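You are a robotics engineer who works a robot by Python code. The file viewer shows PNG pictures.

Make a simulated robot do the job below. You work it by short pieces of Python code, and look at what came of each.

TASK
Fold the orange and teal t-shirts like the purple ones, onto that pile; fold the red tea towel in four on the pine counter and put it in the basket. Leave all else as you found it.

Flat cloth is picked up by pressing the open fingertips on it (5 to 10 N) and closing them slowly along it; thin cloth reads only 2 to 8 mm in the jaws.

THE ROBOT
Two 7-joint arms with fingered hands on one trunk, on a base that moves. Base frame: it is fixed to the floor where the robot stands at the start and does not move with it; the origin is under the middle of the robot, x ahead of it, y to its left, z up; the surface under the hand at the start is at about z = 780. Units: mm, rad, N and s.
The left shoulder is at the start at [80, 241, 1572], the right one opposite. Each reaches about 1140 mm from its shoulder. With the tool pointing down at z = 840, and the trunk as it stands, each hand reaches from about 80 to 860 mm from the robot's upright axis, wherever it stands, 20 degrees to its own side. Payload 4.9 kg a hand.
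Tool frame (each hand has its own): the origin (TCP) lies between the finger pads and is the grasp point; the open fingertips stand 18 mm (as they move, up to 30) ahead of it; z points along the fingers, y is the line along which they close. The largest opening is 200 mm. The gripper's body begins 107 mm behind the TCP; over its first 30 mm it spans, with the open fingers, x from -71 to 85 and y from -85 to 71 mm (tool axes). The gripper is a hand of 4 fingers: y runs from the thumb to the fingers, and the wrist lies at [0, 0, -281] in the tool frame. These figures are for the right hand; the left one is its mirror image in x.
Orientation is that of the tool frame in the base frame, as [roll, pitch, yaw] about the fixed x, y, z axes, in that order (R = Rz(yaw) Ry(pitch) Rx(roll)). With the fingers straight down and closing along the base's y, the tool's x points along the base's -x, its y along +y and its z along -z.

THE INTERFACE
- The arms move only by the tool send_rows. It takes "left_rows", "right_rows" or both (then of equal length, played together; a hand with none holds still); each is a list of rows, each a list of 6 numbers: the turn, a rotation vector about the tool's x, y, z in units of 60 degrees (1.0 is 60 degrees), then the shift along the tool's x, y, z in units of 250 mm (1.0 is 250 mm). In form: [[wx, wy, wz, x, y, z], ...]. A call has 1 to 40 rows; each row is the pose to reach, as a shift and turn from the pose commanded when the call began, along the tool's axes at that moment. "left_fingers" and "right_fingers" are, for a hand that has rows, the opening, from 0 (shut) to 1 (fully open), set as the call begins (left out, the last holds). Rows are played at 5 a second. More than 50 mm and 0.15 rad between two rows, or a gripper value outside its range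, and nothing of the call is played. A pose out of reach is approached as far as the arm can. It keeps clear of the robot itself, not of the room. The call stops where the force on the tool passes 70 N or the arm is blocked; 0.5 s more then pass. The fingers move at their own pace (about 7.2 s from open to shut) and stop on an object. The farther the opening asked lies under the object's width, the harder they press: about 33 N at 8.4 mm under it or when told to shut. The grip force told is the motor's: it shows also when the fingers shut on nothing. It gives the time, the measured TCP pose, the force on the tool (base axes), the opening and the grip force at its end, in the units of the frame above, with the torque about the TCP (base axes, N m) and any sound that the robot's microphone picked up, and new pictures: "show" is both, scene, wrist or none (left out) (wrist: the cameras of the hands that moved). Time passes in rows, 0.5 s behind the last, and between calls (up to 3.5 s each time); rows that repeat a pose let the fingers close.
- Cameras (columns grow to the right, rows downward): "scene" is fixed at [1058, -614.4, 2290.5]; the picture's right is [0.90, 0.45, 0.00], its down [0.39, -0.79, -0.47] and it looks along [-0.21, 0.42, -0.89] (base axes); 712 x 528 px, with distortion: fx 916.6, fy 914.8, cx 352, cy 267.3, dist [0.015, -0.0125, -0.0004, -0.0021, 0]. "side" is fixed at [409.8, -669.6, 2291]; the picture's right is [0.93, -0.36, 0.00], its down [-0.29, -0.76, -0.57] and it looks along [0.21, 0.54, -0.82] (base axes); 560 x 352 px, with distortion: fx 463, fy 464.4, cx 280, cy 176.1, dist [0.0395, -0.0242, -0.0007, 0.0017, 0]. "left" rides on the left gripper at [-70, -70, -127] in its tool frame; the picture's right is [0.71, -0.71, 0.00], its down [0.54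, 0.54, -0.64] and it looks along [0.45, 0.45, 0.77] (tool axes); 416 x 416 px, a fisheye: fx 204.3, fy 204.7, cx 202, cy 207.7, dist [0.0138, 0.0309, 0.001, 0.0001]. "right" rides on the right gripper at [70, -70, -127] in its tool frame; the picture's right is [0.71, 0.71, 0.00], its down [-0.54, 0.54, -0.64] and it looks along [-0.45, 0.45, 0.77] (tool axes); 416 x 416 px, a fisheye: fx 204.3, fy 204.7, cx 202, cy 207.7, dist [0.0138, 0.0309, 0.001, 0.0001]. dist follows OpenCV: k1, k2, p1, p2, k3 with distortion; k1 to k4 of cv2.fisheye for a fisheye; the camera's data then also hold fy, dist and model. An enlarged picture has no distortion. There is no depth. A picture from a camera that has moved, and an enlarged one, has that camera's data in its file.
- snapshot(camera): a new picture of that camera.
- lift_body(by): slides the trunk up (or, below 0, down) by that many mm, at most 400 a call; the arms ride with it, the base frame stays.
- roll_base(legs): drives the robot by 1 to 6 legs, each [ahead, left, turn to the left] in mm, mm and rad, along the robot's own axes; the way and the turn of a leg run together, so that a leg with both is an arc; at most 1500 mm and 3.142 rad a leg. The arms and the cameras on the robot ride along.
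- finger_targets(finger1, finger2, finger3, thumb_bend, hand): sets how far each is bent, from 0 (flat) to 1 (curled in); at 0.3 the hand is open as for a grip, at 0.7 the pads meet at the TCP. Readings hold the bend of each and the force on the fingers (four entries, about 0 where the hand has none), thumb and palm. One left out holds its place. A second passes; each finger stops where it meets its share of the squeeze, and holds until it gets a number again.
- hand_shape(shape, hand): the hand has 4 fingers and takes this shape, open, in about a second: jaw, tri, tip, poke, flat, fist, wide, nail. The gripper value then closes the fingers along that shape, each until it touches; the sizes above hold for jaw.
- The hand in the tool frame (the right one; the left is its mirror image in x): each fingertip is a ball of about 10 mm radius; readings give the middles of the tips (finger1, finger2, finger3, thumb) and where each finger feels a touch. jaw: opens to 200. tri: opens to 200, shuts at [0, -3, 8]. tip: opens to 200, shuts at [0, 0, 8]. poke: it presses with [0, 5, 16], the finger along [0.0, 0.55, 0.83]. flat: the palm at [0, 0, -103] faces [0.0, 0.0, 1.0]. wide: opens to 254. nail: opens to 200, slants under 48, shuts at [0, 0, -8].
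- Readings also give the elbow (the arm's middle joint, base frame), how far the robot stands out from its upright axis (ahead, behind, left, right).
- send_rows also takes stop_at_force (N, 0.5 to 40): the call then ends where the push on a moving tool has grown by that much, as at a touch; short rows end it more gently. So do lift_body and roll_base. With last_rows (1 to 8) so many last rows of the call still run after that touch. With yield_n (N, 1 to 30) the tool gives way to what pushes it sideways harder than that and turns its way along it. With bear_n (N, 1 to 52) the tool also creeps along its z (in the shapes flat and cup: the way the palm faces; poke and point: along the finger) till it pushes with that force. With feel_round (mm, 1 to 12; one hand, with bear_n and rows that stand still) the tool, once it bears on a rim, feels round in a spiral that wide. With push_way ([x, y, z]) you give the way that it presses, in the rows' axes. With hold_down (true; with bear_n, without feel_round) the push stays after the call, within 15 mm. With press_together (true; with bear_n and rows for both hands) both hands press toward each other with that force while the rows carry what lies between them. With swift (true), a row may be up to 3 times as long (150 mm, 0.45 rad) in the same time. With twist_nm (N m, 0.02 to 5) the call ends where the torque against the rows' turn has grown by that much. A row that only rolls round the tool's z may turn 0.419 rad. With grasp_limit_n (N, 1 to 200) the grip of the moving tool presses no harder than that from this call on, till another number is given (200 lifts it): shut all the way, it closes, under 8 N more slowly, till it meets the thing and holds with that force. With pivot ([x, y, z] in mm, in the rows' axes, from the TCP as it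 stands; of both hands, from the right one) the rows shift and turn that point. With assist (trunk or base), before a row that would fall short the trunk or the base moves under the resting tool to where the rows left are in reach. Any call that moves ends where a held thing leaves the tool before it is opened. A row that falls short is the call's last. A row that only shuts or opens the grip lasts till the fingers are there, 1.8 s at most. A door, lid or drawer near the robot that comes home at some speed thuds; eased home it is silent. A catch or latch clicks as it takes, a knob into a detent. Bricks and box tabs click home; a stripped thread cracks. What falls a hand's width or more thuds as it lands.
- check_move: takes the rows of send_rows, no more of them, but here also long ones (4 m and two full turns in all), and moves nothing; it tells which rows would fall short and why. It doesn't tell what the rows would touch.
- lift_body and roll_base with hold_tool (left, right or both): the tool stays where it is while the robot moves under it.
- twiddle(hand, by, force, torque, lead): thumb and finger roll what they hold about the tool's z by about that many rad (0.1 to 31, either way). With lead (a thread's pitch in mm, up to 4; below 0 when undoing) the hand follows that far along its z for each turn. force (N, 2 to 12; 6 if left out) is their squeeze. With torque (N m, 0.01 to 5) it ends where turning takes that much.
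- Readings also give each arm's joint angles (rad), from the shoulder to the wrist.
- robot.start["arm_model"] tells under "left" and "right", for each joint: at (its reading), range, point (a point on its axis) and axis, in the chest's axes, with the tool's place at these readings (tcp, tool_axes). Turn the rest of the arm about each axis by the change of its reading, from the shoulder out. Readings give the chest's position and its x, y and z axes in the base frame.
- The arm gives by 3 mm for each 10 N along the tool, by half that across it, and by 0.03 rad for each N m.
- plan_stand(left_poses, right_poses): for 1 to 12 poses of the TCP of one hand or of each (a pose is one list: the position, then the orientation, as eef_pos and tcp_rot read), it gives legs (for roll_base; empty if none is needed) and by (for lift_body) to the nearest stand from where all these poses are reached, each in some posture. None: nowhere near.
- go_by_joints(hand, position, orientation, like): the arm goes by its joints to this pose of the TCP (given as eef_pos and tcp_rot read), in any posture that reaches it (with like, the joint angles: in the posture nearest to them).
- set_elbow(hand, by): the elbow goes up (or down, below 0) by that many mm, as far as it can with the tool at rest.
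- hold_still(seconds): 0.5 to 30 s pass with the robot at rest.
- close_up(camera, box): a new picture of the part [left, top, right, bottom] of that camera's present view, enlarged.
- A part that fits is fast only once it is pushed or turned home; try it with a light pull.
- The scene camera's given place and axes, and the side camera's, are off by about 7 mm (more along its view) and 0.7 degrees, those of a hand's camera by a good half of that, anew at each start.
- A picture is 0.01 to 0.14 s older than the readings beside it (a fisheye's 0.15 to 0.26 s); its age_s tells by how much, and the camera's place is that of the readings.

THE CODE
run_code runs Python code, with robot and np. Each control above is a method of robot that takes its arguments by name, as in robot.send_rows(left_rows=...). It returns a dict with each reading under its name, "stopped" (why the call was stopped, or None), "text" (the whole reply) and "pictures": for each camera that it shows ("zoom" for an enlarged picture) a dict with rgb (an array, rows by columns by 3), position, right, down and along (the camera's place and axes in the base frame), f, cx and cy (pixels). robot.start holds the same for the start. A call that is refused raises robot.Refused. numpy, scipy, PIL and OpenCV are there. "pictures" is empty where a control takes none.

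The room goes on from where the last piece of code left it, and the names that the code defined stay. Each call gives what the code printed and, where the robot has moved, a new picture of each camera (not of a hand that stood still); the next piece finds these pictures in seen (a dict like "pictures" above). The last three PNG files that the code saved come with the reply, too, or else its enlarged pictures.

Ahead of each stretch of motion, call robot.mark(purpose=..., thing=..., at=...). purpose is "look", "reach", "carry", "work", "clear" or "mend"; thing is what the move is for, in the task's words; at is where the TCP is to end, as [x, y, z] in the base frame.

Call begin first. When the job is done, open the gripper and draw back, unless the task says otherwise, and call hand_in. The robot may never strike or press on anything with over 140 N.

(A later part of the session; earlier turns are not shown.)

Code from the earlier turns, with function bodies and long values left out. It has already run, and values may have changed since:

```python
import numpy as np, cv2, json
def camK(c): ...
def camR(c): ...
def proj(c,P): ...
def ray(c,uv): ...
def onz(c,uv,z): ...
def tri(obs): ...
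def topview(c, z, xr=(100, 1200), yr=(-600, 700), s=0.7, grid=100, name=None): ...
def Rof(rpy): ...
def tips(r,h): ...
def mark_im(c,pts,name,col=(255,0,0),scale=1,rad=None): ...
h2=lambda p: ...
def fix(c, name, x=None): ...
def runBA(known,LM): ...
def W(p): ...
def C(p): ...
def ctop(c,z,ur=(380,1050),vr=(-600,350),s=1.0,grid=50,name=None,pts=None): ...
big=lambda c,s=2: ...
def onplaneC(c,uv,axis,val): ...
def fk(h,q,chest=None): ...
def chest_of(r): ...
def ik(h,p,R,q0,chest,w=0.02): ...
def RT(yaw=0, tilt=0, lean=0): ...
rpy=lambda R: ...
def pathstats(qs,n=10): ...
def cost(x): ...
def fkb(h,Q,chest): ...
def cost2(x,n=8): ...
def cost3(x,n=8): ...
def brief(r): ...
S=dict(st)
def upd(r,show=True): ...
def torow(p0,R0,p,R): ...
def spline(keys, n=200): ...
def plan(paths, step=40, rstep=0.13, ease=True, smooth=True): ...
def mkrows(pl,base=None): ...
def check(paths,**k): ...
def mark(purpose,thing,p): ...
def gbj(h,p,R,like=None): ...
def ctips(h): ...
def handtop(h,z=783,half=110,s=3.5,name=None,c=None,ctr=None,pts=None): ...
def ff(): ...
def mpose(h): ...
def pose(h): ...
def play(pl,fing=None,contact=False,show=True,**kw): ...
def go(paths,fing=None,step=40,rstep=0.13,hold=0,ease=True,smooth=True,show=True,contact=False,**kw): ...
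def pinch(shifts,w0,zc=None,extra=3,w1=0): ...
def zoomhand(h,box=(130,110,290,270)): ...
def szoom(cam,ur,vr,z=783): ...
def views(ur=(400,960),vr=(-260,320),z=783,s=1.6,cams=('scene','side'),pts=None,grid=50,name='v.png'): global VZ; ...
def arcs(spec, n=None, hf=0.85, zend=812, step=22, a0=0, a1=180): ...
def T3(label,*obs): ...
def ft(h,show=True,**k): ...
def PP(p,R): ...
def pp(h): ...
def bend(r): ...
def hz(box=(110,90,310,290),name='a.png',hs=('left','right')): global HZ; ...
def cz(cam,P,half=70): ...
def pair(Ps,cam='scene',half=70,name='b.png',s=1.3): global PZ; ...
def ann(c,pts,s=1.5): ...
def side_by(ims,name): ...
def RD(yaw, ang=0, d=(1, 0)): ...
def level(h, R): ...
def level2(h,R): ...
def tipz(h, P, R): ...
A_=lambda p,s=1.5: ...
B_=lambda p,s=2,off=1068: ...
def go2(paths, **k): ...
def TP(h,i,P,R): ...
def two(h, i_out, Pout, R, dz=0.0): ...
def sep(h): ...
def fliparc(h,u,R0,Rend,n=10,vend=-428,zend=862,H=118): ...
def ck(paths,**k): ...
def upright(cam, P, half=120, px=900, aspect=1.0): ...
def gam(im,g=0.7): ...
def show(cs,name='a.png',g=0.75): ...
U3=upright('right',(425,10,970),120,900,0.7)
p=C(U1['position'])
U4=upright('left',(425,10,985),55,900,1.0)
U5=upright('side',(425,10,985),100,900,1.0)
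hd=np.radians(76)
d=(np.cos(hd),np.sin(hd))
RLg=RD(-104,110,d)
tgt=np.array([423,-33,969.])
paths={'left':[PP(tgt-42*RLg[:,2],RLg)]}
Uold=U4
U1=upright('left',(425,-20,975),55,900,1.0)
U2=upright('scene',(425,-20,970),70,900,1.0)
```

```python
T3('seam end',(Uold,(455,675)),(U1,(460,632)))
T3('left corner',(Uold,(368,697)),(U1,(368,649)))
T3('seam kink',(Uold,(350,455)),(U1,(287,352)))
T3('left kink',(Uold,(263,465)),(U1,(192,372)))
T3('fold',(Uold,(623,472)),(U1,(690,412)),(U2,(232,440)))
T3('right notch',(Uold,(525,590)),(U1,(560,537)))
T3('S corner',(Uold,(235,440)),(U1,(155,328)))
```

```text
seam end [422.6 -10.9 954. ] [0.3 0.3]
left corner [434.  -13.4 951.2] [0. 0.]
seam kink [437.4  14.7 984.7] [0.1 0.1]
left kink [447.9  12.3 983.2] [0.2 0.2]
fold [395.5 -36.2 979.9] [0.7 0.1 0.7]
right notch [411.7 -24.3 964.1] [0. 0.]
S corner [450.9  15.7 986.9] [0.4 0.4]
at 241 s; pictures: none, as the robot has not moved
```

```python
tgt=np.array([425.5,-12,974.])
r=go({'left':[PP(tgt,RLg)]},step=15)
ft('left',finger2=0.74,thumb_bend=0.74)
r=upd(robot.hold_still(seconds=0.5),False)
print(sep('left'),S['left_fingertips'],S['left_finger forces'])
U1=upright('left',(425,-12,985),60,900,1.0); U2=upright('scene',(425,-20,970),70,900,1.0)
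show([U1,U2],g=0.65)
```

```text
2 rows
t=241.7 stopped=None
 left C=[427.1  -4.2 971. ] F=[-2.9 -1.6  3.3] w=63.5 gf=0.1 q=[ 1.06  0.78 -2.24  1.34 -0.18  1.33  2.32] elb=[ 258.  471. 1145.]
 right C=[ 405.3   28.6 1257.8] F=[ 1.5 -0.7  0.5] w=57.4 gf=0.1 q=[ 0.5   1.82 -1.53  2.4   1.7  -1.25 -2.8 ] elb=[ 490. -421. 1592.]
t 243.0 left [[26.3, 0.1, -61.4], [0.0, 14.3, 7.6], [-14.9, 0.6, -32.1], [0.6, -5.2, 3.9]] [1.0, 0.68, 0.88, 0.72] [0.0, 0.0, 0.1, 0.1, 0.1, 0.0] gf 0.0 w 57.0 F [-2.9 -1.8  3.4] z 970.9
18.6 [[26.3, 0.1, -61.4], [-0.5, 13.5, 9.2], [-14.9, 0.6, -32.1], [-0.2, -4.7, 5.2]] [0.0, 0.0, 0.0, 0.1, 0.0, 0.0]
at 244 s; pictures: scene, left, side, a.png
```

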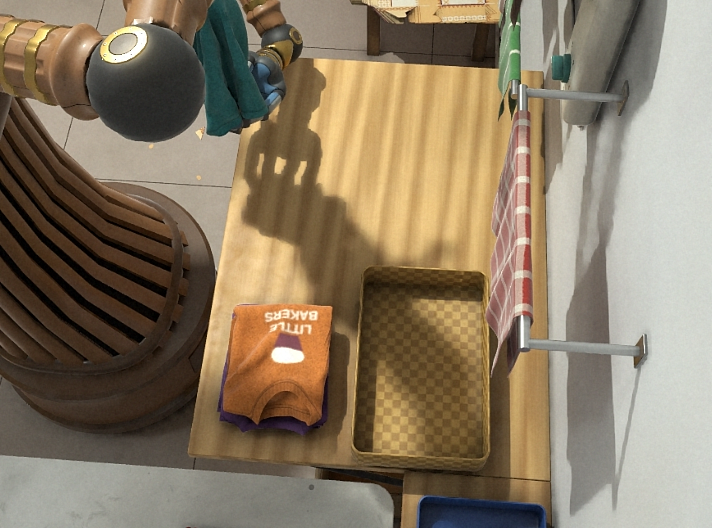

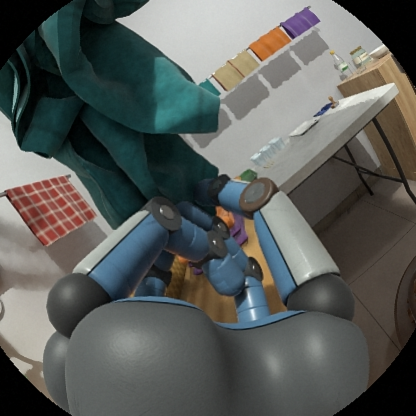

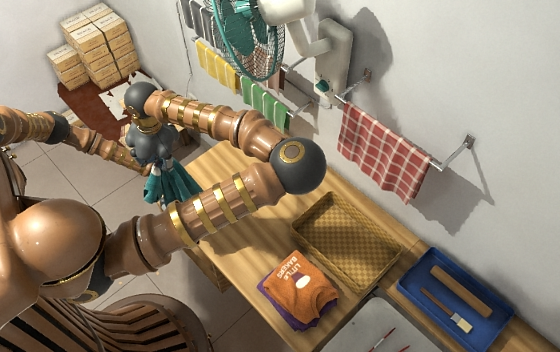

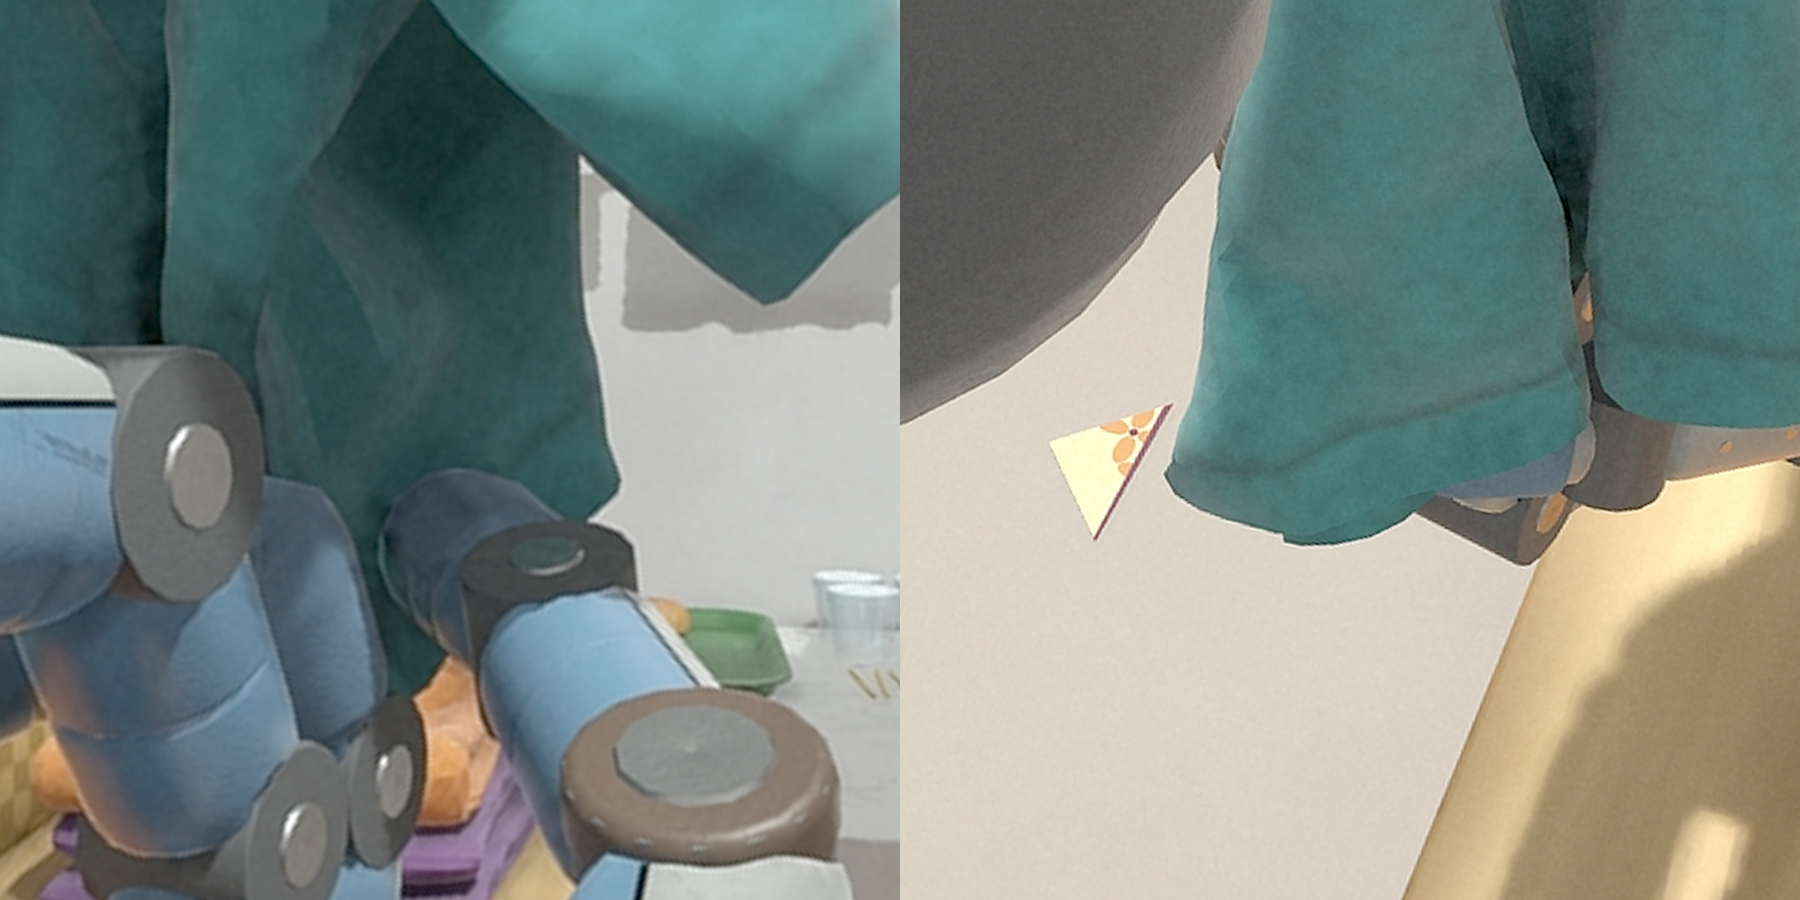

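```python
d1=(0.1,1)
paths={'left':[PP((420,55,1005),RD(-122,105,(0.2,1))),PP((405,115,1085),RD(-175,92,d1)),PP((385,150,1175),RD(-228,80,(0,1))),PP((368,165,1255),RD(-272,72,(0,1)))],
       'right':[PP((403,10,1240),RD(170,10,(0,-1))),PP((400,-20,1200),RD(145,12,(0,-1))),PP((395,-40,1165),RD(120,14,(0,-1))),PP((390,-45,1135),RD(100,16,(0,-1)))]}
print(ck(paths,rstep=0.14))
for a_,b_ in zip(paths['left'],paths['right']): print(np.linalg.norm(a_[0]+8*a_[1][:,2]-b_[0]-8*b_[1][:,2]))
```

```text
27 rows: left hand would fall short: row 27 (row 27: joint 3, 7 at its end (1 is at the shoulder); short by 3.0 mm and 1.99 rad; another posture of the arm reaches the last pose; with assist the robot looks for a place from which the rows 
239.87288300264368
177.41194999210165
190.5255888325765
242.866218317822
at 244 s; pictures: scene, side
```

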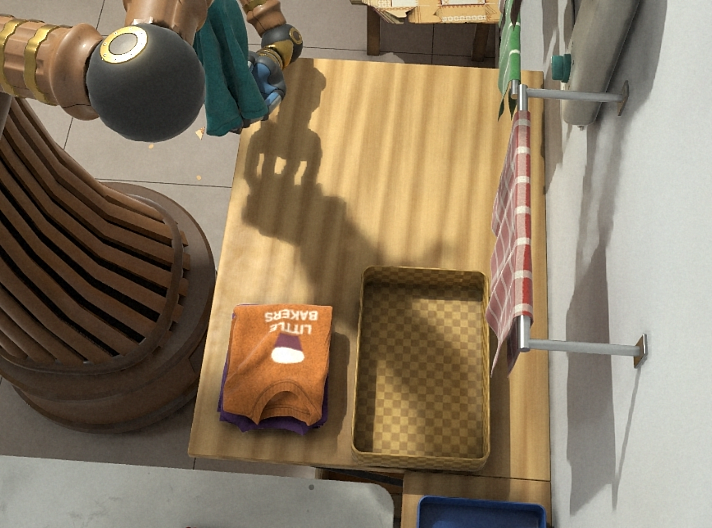

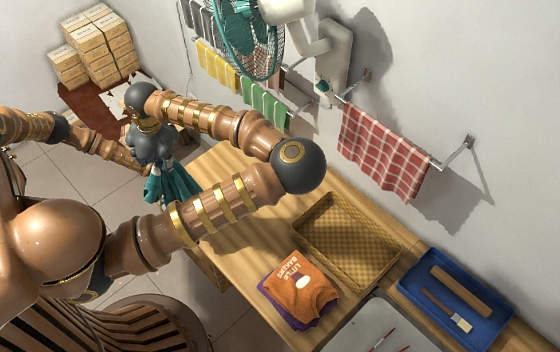

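```python
paths['left'][-1]=PP((368,165,1255),RD(-262,72,(0,1)))
t=ck(paths,rstep=0.14); print(t)
if 'every row' in t:
    mark('carry','teal t-shirt: hang it by a hem corner',(368,165,1255))
    r=go(paths,rstep=0.14)
    print(sep('left'),sep('right'))
```

```text
25 rows: every row is in reach
25 rows
t=249.0 stopped=None
 left C=[ 368.7  173.3 1257.1] F=[-0.8 -2.  -0.9] w=57.4 gf=0.1 q=[ 1.83  1.31 -1.87  2.44 -0.78  0.97  0.38] elb=[  10.  654. 1356.]
 right C=[ 389.4  -46.4 1143.3] F=[-2.   2.9  0.6] w=57.4 gf=0.0 q=[ 0.76  1.61 -1.81  2.55  1.33 -1.13 -1.49] elb=[ 443. -528. 1491.]
17.0 20.3
at 249 s; pictures: scene, right, left, side
```

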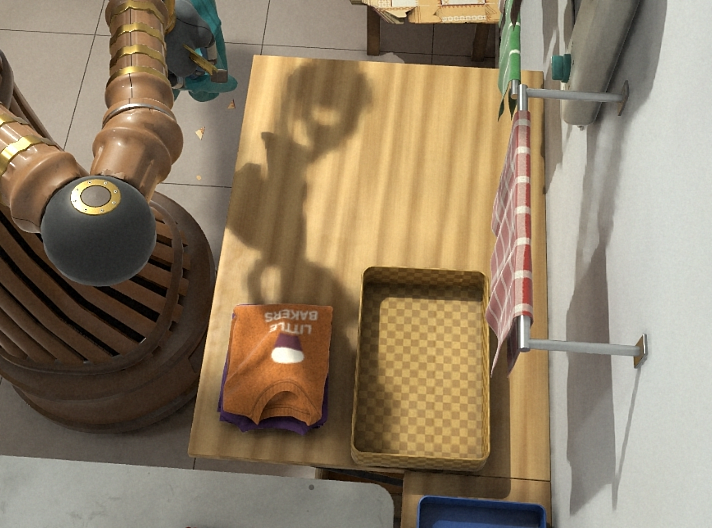

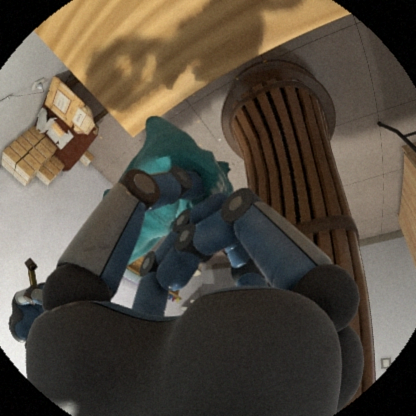

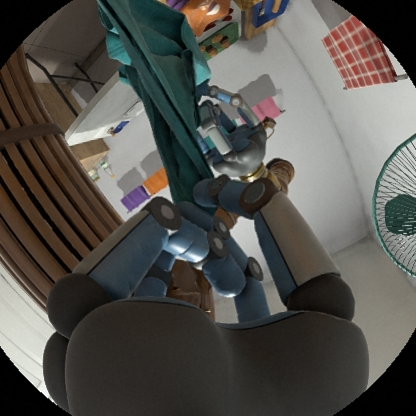

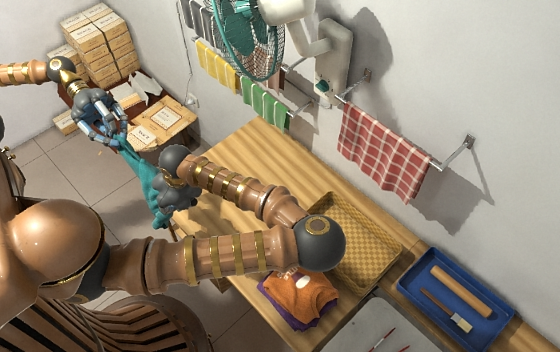

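```python
paths={'right':[PP((380,5,1075),RD(95,40,(0,-1))),PP((372,65,1030),RD(90,62,(0,-1)))]}
t=ck(paths,rstep=0.14); print(t)
if 'every row' in t:
    r=go(paths,rstep=0.14,step=30)
    print(sep('left'),sep('right'))
    mark('clear','teal t-shirt: let go of the chest',(372,-70,1000))
    ft('right',finger2=bend(30),thumb_bend=bend(33))
    r=go2({'right':[PP((372,0,1030),RD(90,72,(0,-1))),PP((372,-70,1000),RD(90,88,(0,-1)))]},step=35)
    print(sep('left'),S['right_fingertips'])
```

```text
7 rows: every row is in reach
7 rows
t=252.2 stopped=None
 left C=[ 368.9  174.  1256.4] F=[-1.1 -2.2 -0.2] w=57.4 gf=0.0 q=[ 1.83  1.31 -1.87  2.44 -0.78  0.97  0.37] elb=[  10.  654. 1356.]
 right C=[ 372.    58.2 1033.9] F=[-1.4 -0.7 -0.2] w=57.7 gf=0.0 q=[ 1.09  1.14 -2.32  2.31  1.   -0.31 -1.86] elb=[ 302. -588. 1270.]
17.0 20.3
t 253.5 right [[-25.5, 0.4, -61.4], [0.3, 30.3, 8.2], [16.2, 0.3, -31.2], [0.0, -30.3, 5.1]] [1.0, 0.62, 0.88, 0.6] [0.1, 0.0, 0.0, 0.0, 0.1, 0.0] gf 0.0 w 62.6 F [-0.5 -0.3 -0.1] z 1034.0
5 rows
t=255.6 stopped=None
 left C=[ 369.2  173.3 1256.6] F=[-1.5 -1.3 -1.7] w=57.4 gf=0.1 q=[ 1.83  1.31 -1.87  2.44 -0.78  0.97  0.37] elb=[  10.  654. 1355.]
 right C=[372.8 -78.3 999.5] F=[-3.1  0.4  0.2] w=62.6 gf=0.1 q=[ 1.3   1.19 -2.56  1.92  0.02  0.72 -1.06] elb=[ 220. -633. 1282.]
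17.0 [[-25.5, 0.4, -61.4], [0.3, 30.3, 8.2], [16.2, 0.3, -31.2], [0.0, -30.3, 5.1]]
at 256 s; pictures: scene, right, side
```

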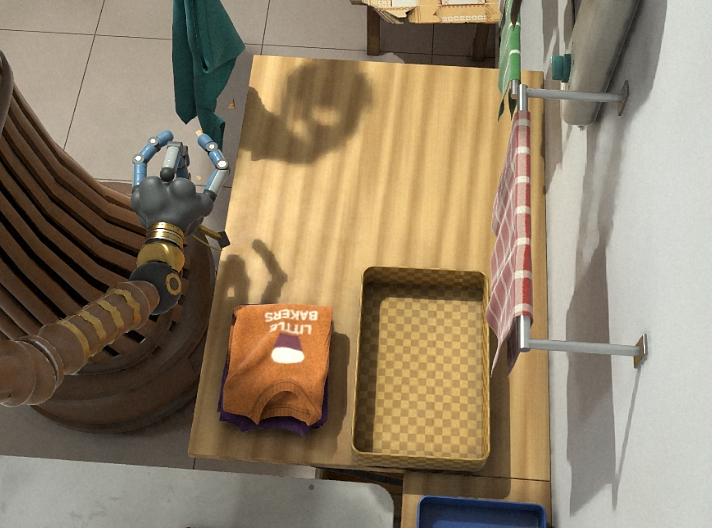

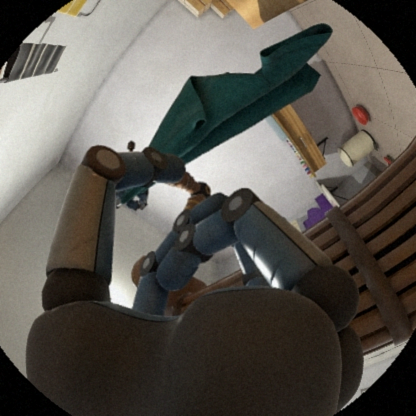

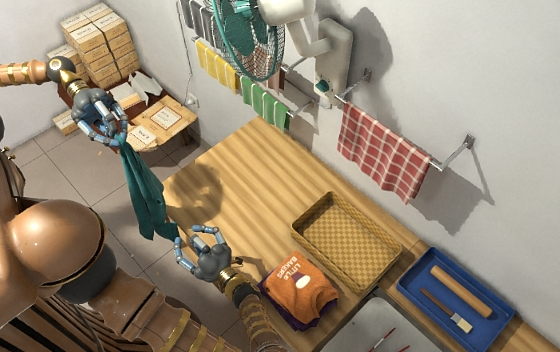

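```python
U1=upright('right',(380,150,980),190,900,0.6); U2=upright('scene',(380,150,950),170,900,0.6); U3=upright('side',(380,150,980),200,900,0.5); U4=upright('left',(380,130,1000),170,900,0.5)
show([U1,U2,U3,U4],g=0.55)
```

```text
at 260 s; pictures: a.png
```

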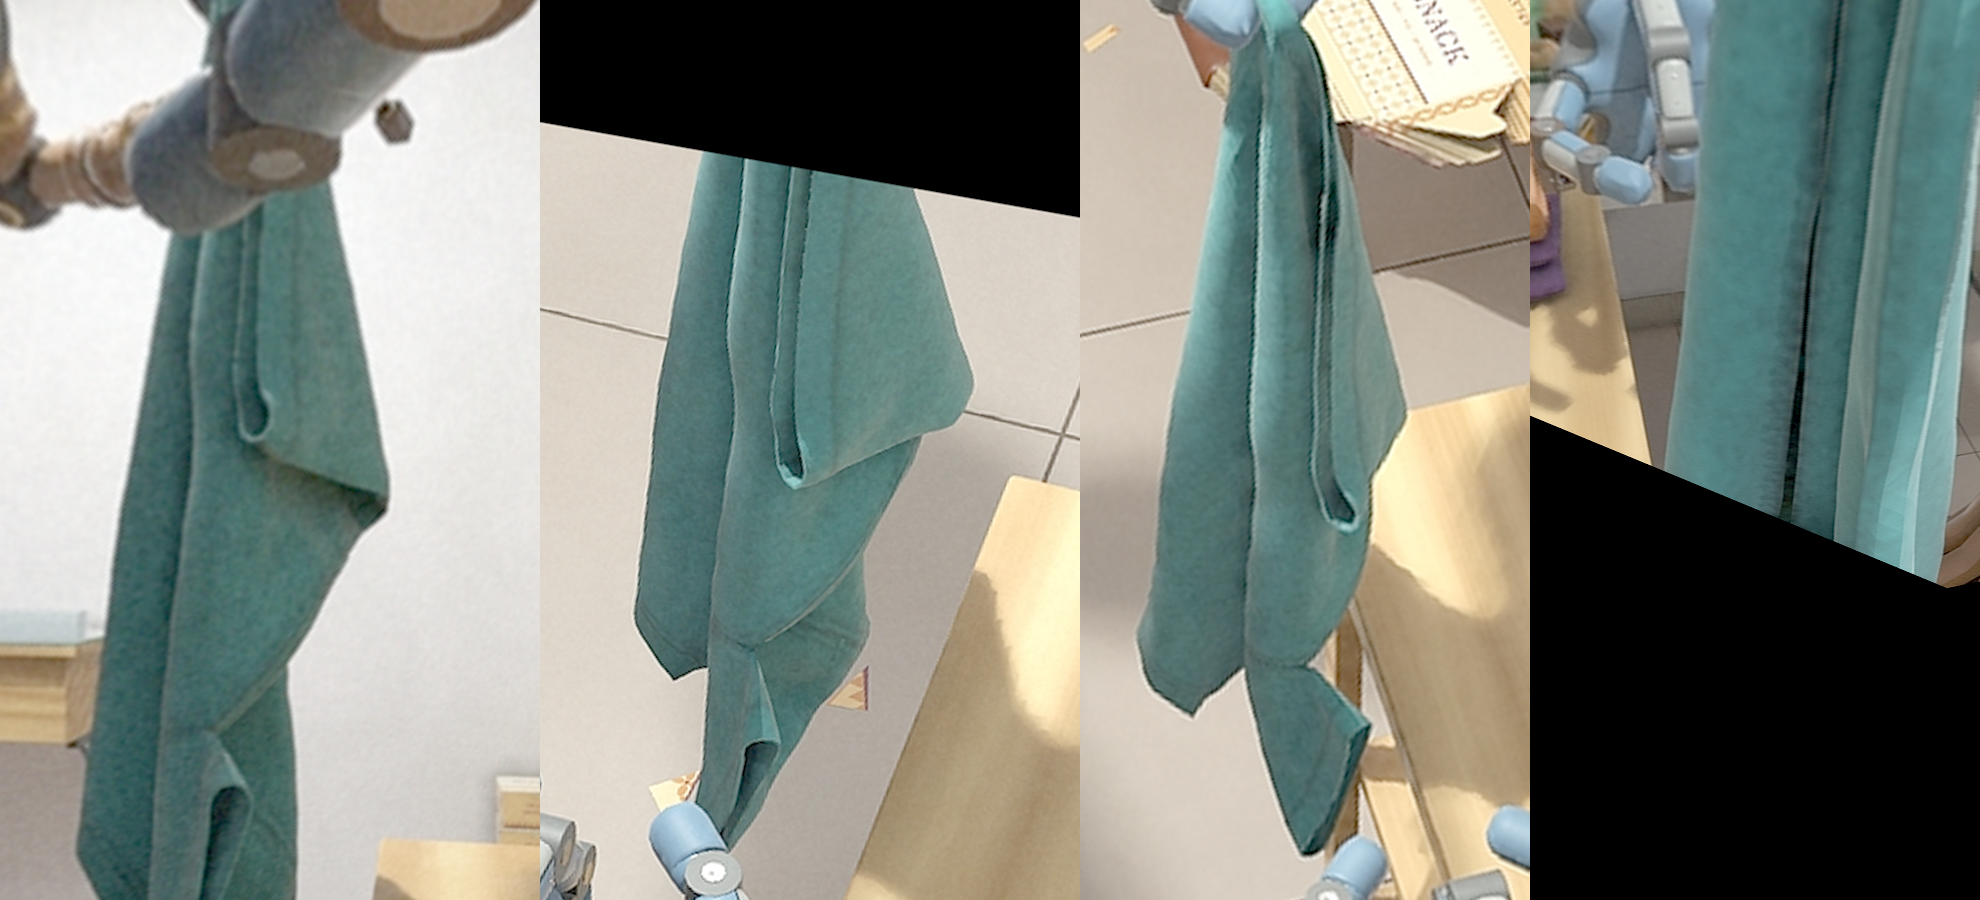

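```python
T3('S corner',(U1,(255,442)),(U2,(257,488)),(U3,(262,530)))
T3('fold',(U1,(388,505)),(U2,(425,415)),(U3,(327,425)))
T3('armpit',(U1,(212,730)),(U2,(222,643)),(U3,(228,665)))
T3('hem edge up near',(U1,(258,300)),(U2,(258,340)))
T3('cuff top',(U1,(232,787)),(U2,(222,740)),(U3,(288,725)))
U5=upright('right',(385,100,990),70,900,1.0); U6=upright('scene',(385,100,990),70,900,1.0)
show([U5,U6],g=0.55)
```

```text
S corner [385.  106.8 977.1] [3.3 3.7 0.9]
fold [431.5 171.8 958.2] [3.3 4.9 4.5]
armpit [369.3 109.9 872.9] [3.8 4.8 2.7]
hem edge up near [ 381.3  125.5 1037.6] [2. 2.]
cuff top [384.9  73.5 864.1] [4.4 2.  3.9]
at 260 s; pictures: a.png
```

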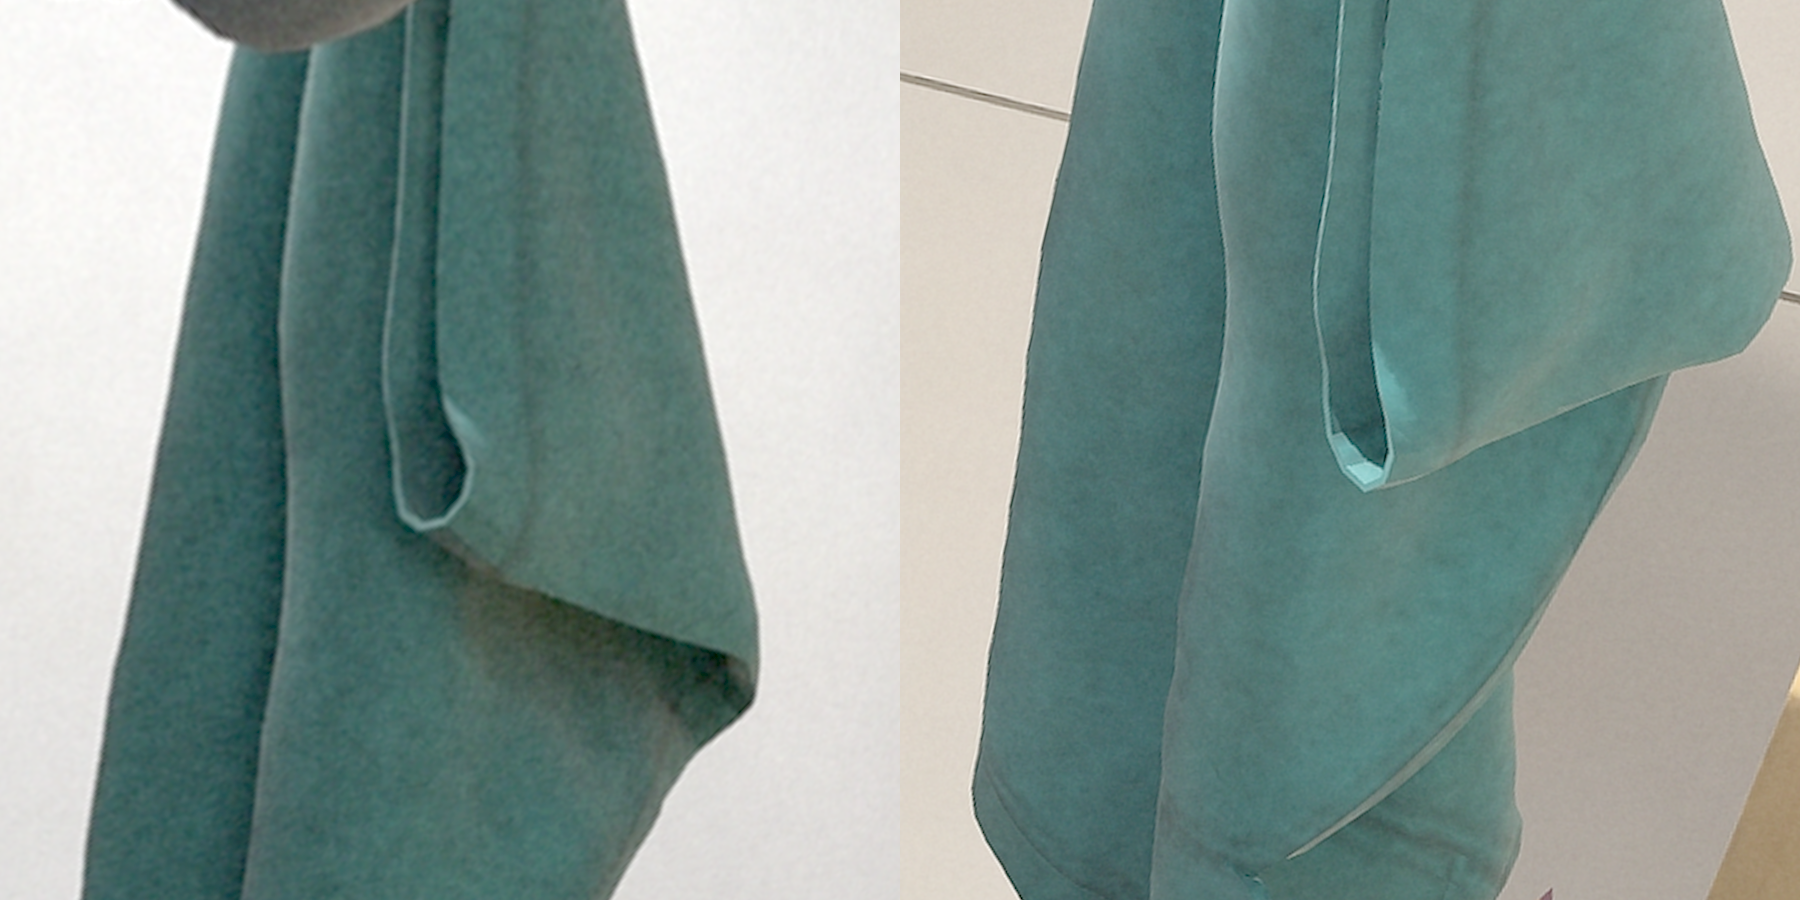

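```python
hd=np.radians(62); av=np.array([np.cos(hd),np.sin(hd),0]); nv=np.array([np.sin(hd),-np.cos(hd),0])
RRg=RD(62,106,(-av[0],-av[1]))
corner=np.array([385,107,977.]); tgt=corner+20*av+[0,0,16]+12*nv
paths={'right':[PP(tgt-60*RRg[:,2],RRg)]}
t=ck(paths,step=30); print(t,tgt)
if 'every row' in t:
    mark('reach','teal t-shirt: other hem corner',tgt)
    r=go(paths,step=30)
    U5b=upright('right',(385,107,990),60,900,1.0); U6=upright('scene',(385,100,990),70,900,1.0)
    show([U5b,U6],g=0.55); print(np.round(ctips('right')))
```

```text
5 rows: right hand would fall short: row 2, 3, 4, 5 (row 2: joint 3 at its end (1 is at the shoulder); short by 6.0 mm and 0.035 rad; another posture of the arm reaches the last pose; with assist the robot looks for a place from which the [404.98480237 119.0252931  993.        ]
at 260 s; pictures: scene, side
```

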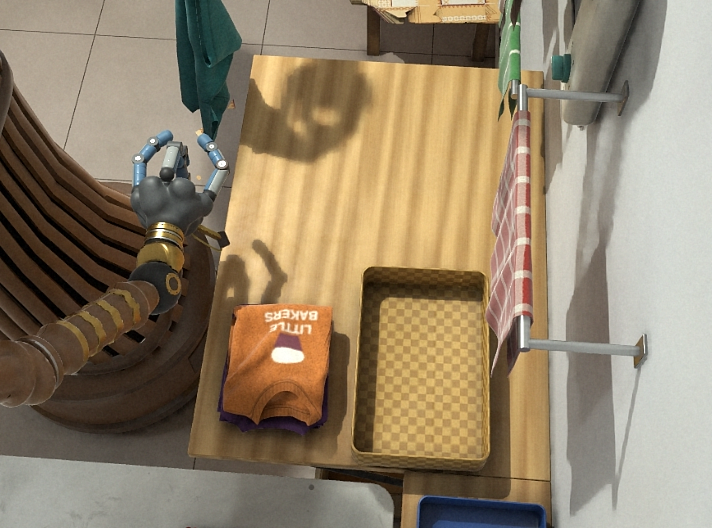

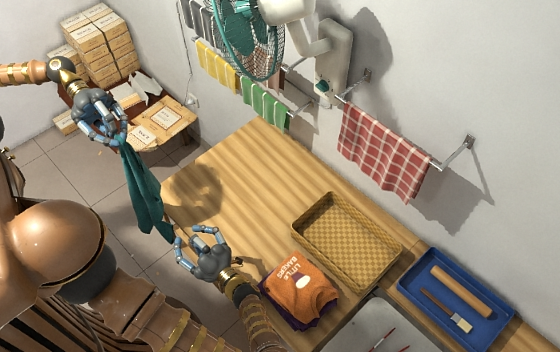

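```python
print(robot.start['arm_model']['right']['range'])
for H_,ang in [(70,100),(78,100),(78,90),(85,100),(70,85),(90,105)]:
    hd=np.radians(H_); R_=RD(H_,ang,(-np.cos(hd),-np.sin(hd)))
    print(H_,ang,ck({'right':[PP(tgt-60*av,R_),PP(tgt,R_)]},step=30)[:170])
```

```text
[[-1.8675, 1.8675], [-1.15192, 2.16421], [-2.56563, 2.56563], [0.03491, 2.56563], [-2.86234, 2.86234], [-2.00713, 2.00713], [-3.00197, 3.00197]]
70 100 7 rows: right hand would fall short: row 3, 4, 5, 6, 7 (row 3: joint 3 at its end (1 is at the shoulder); short by 20.0 mm and 0.052 rad; another posture of the arm reach
78 100 7 rows: right hand would fall short: row 4, 5 (row 4: joint 3 at its end (1 is at the shoulder); short by 20.0 mm and 0.052 rad; another posture of the arm reaches the la
78 90 7 rows: right hand would fall short: row 4, 5 (row 4: joint 3 at its end (1 is at the shoulder); short by 7.0 mm and 0.017 rad; another posture of the arm reaches the las
85 100 7 rows: every row is in reach
70 85 7 rows: right hand would fall short: row 3, 4, 5, 6, 7 (row 3: joint 3 at its end (1 is at the shoulder); short by 11.0 mm and 0.035 rad; another posture of the arm reach
90 105 7 rows: every row is in reach
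at 260 s; pictures: scene, side
```

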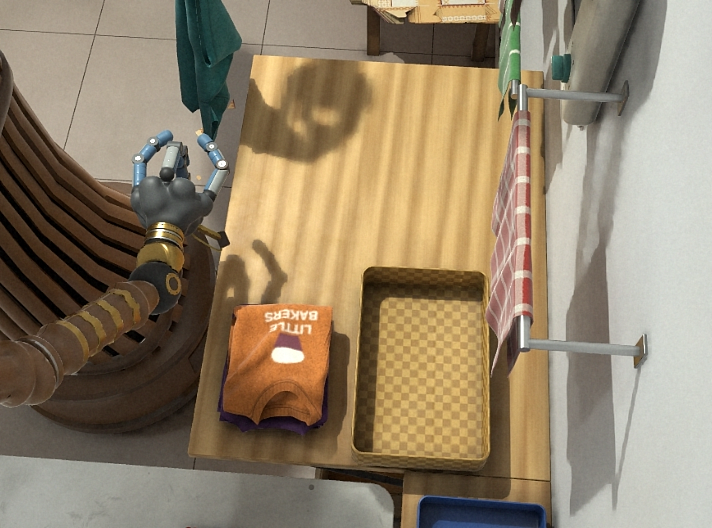

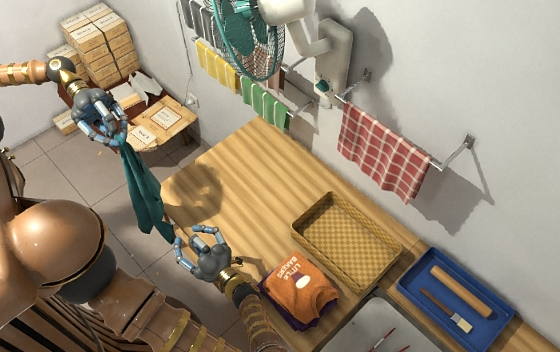

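```python
hd=np.radians(86); RRg=RD(86,103,(-np.cos(hd),-np.sin(hd)))
paths={'right':[TP('right',1,(368,72,985),RRg)]}
t=ck(paths,step=32); print(t)
if 'every row' in t:
    mark('reach','teal t-shirt: other hem corner',(412,122,992))
    r=go(paths,step=32)
    U5b=upright('right',(385,107,990),60,900,1.0); U6=upright('scene',(385,100,990),70,900,1.0); U7=upright('side',(385,100,990),70,900,1.0)
    show([U6,U7],g=0.55); show([U5b],'b.png',g=0.55); print(np.round(ctips('right')))
```

```text
5 rows: every row is in reach
5 rows
t=261.7 stopped=None
 left C=[ 368.5  174.  1256.9] F=[-1.5 -1.  -2.3] w=57.4 gf=0.1 q=[ 1.83  1.31 -1.87  2.44 -0.78  0.97  0.38] elb=[  10.  654. 1356.]
 right C=[396.5  63.1 983.8] F=[-1.9 -2.5  1.3] w=62.6 gf=0.0 q=[ 1.22  0.79 -2.47  1.7   0.03  0.79 -1.13] elb=[ 215. -522. 1144.]
[[392.  -2. 995.]
 [367.  73. 985.]
 [395.  37. 961.]
 [427.  66. 985.]]
at 262 s; pictures: scene, right, side, a.png, b.png
```

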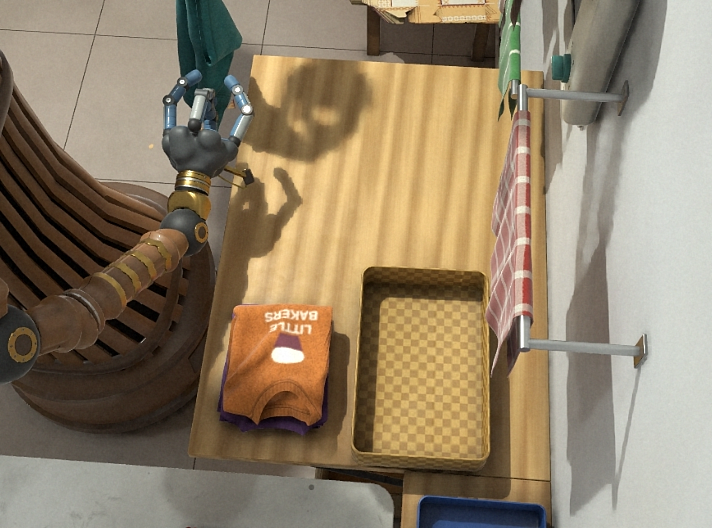

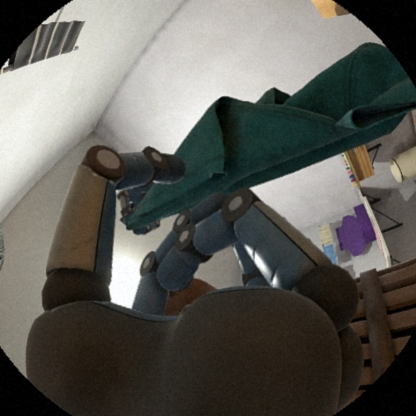

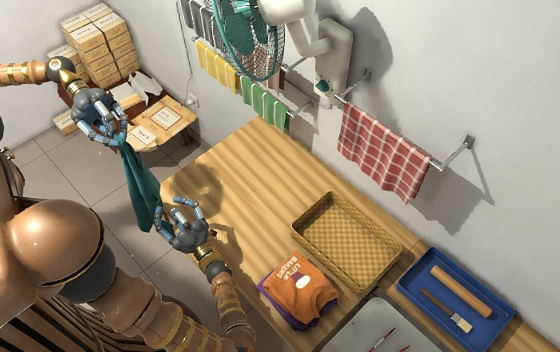

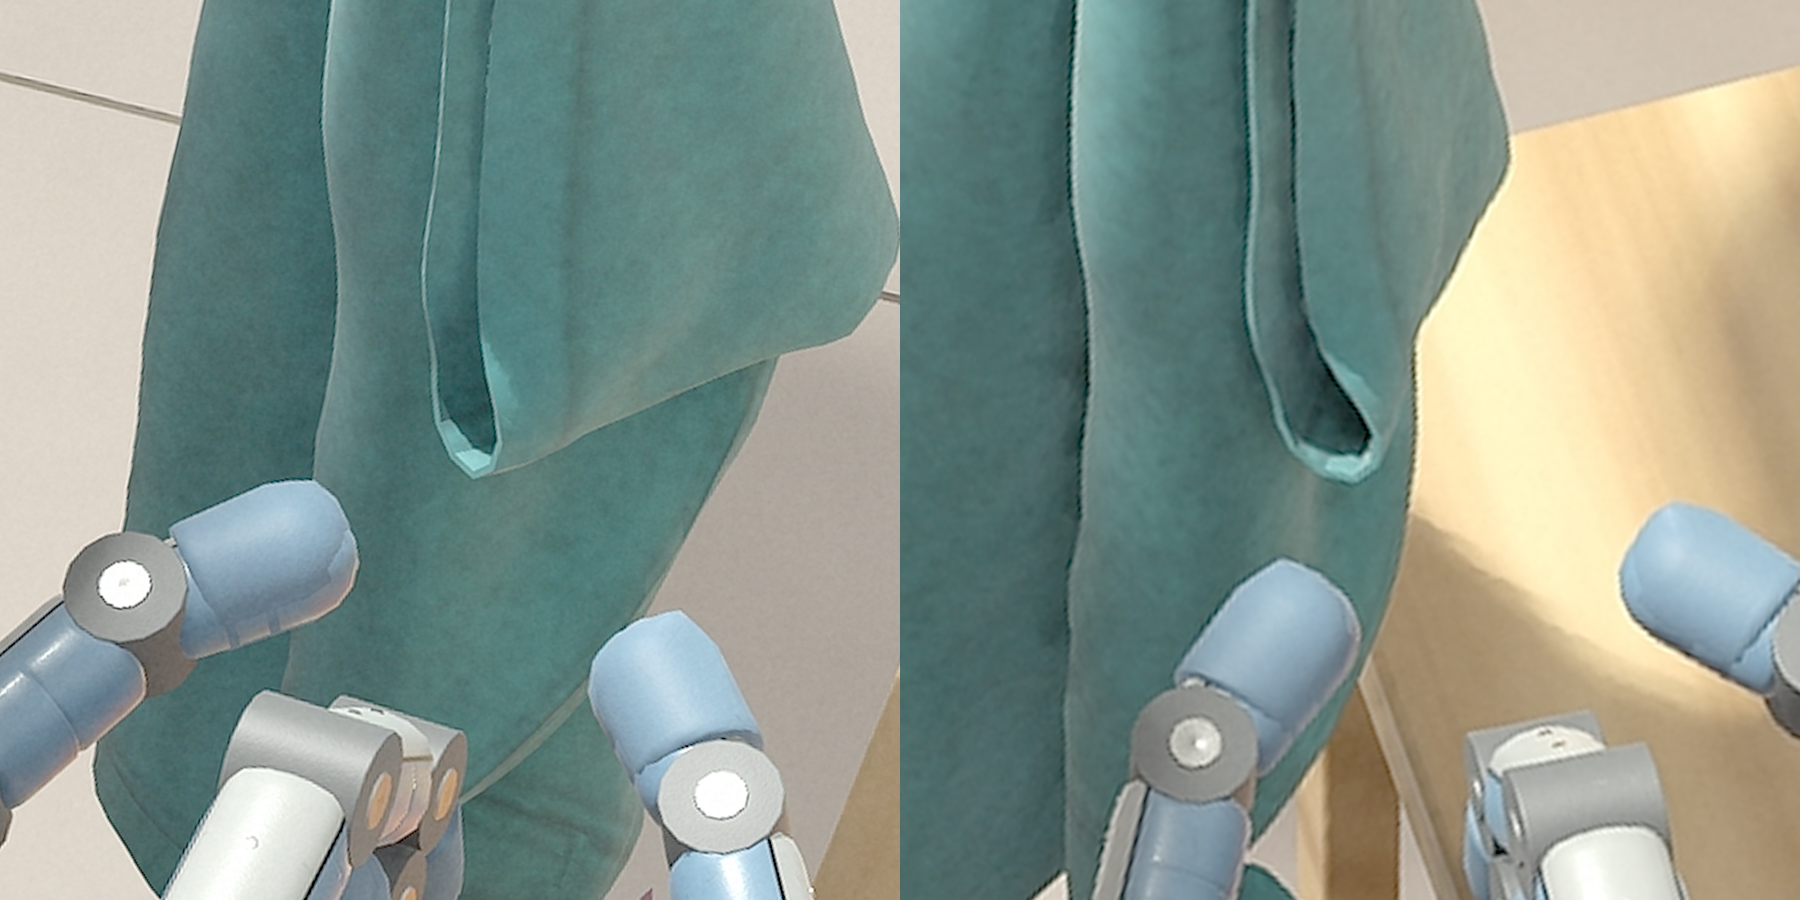

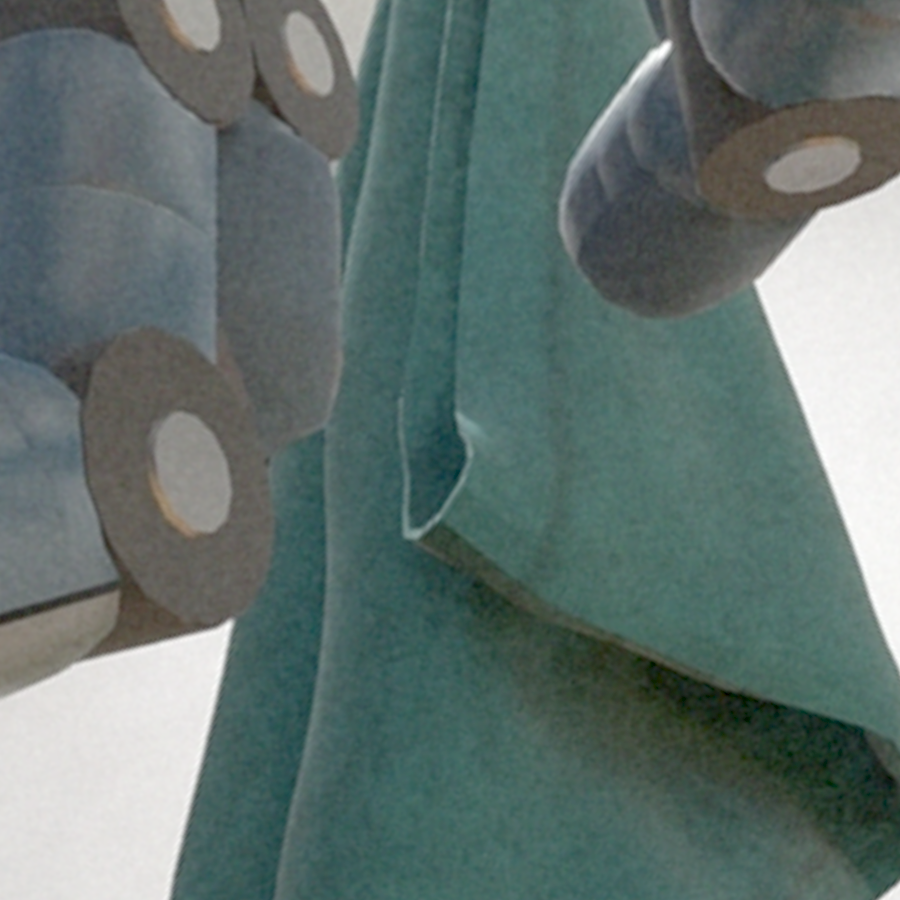

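```python
c=T3('corner',(U5b,(415,540)),(U6,(475,476)),(U7,(445,482)))
T3('back edge',(U5b,(402,400)),(U6,(428,330)),(U7,(355,345)))
T3('f2 tip',(U6,(295,545)),(U7,(395,625)))
paths={'right':[TP('right',1,c+[-15,-4,14],RRg),TP('right',1,c+[-4,23,15],RRg)]}
t=ck(paths,step=18); print(t)
if 'every row' in t and np.linalg.norm(c-corner)<8:
    r=go(paths,step=18)
    ft('right',finger2=0.74,thumb_bend=0.74)
    r=upd(robot.hold_still(seconds=0.5),False)
    print(sep('right'),S['right_fingertips'])
    U5b=upright('right',(405,120,990),60,900,1.0); U7=upright('side',(400,115,990),70,900,1.0)
    show([U5b,U7],g=0.55)
```

```text
corner [384.6 104.6 976.4] [3.3 3.2 1.1]
back edge [ 375.3  112.8 1003.3] [0.9 2.3 2. ]
f2 tip [368.1  72.9 989.4] [1.3 1.3]
4 rows: every row is in reach
4 rows
t=263.1 stopped=None
 left C=[ 368.6  173.7 1256.9] F=[-2.3 -0.3 -2.6] w=57.4 gf=0.0 q=[ 1.83  1.31 -1.87  2.44 -0.78  0.97  0.38] elb=[  10.  654. 1356.]
 right C=[410.1 117.  989.8] F=[-1.  -2.4  1.5] w=62.6 gf=0.1 q=[ 1.13  0.72 -2.39  1.68  0.02  0.71 -1.1 ] elb=[ 230. -486. 1124.]
t 264.2 right [[-25.5, 0.4, -61.4], [0.0, 11.5, 7.1], [16.2, 0.3, -31.2], [-0.6, -2.7, 2.6]] [1.0, 0.7, 0.88, 0.73] [0.0, 0.1, 0.0, 0.0, 0.0, 0.0] gf 0.1 w 54.9 F [-1.3 -2.3  1.7] z 989.7
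14.9 [[-25.5, 0.4, -61.4], [0.8, 11.3, 7.1], [16.2, 0.3, -31.2], [0.1, -3.2, 3.9]]
at 265 s; pictures: scene, right, side, a.png
```

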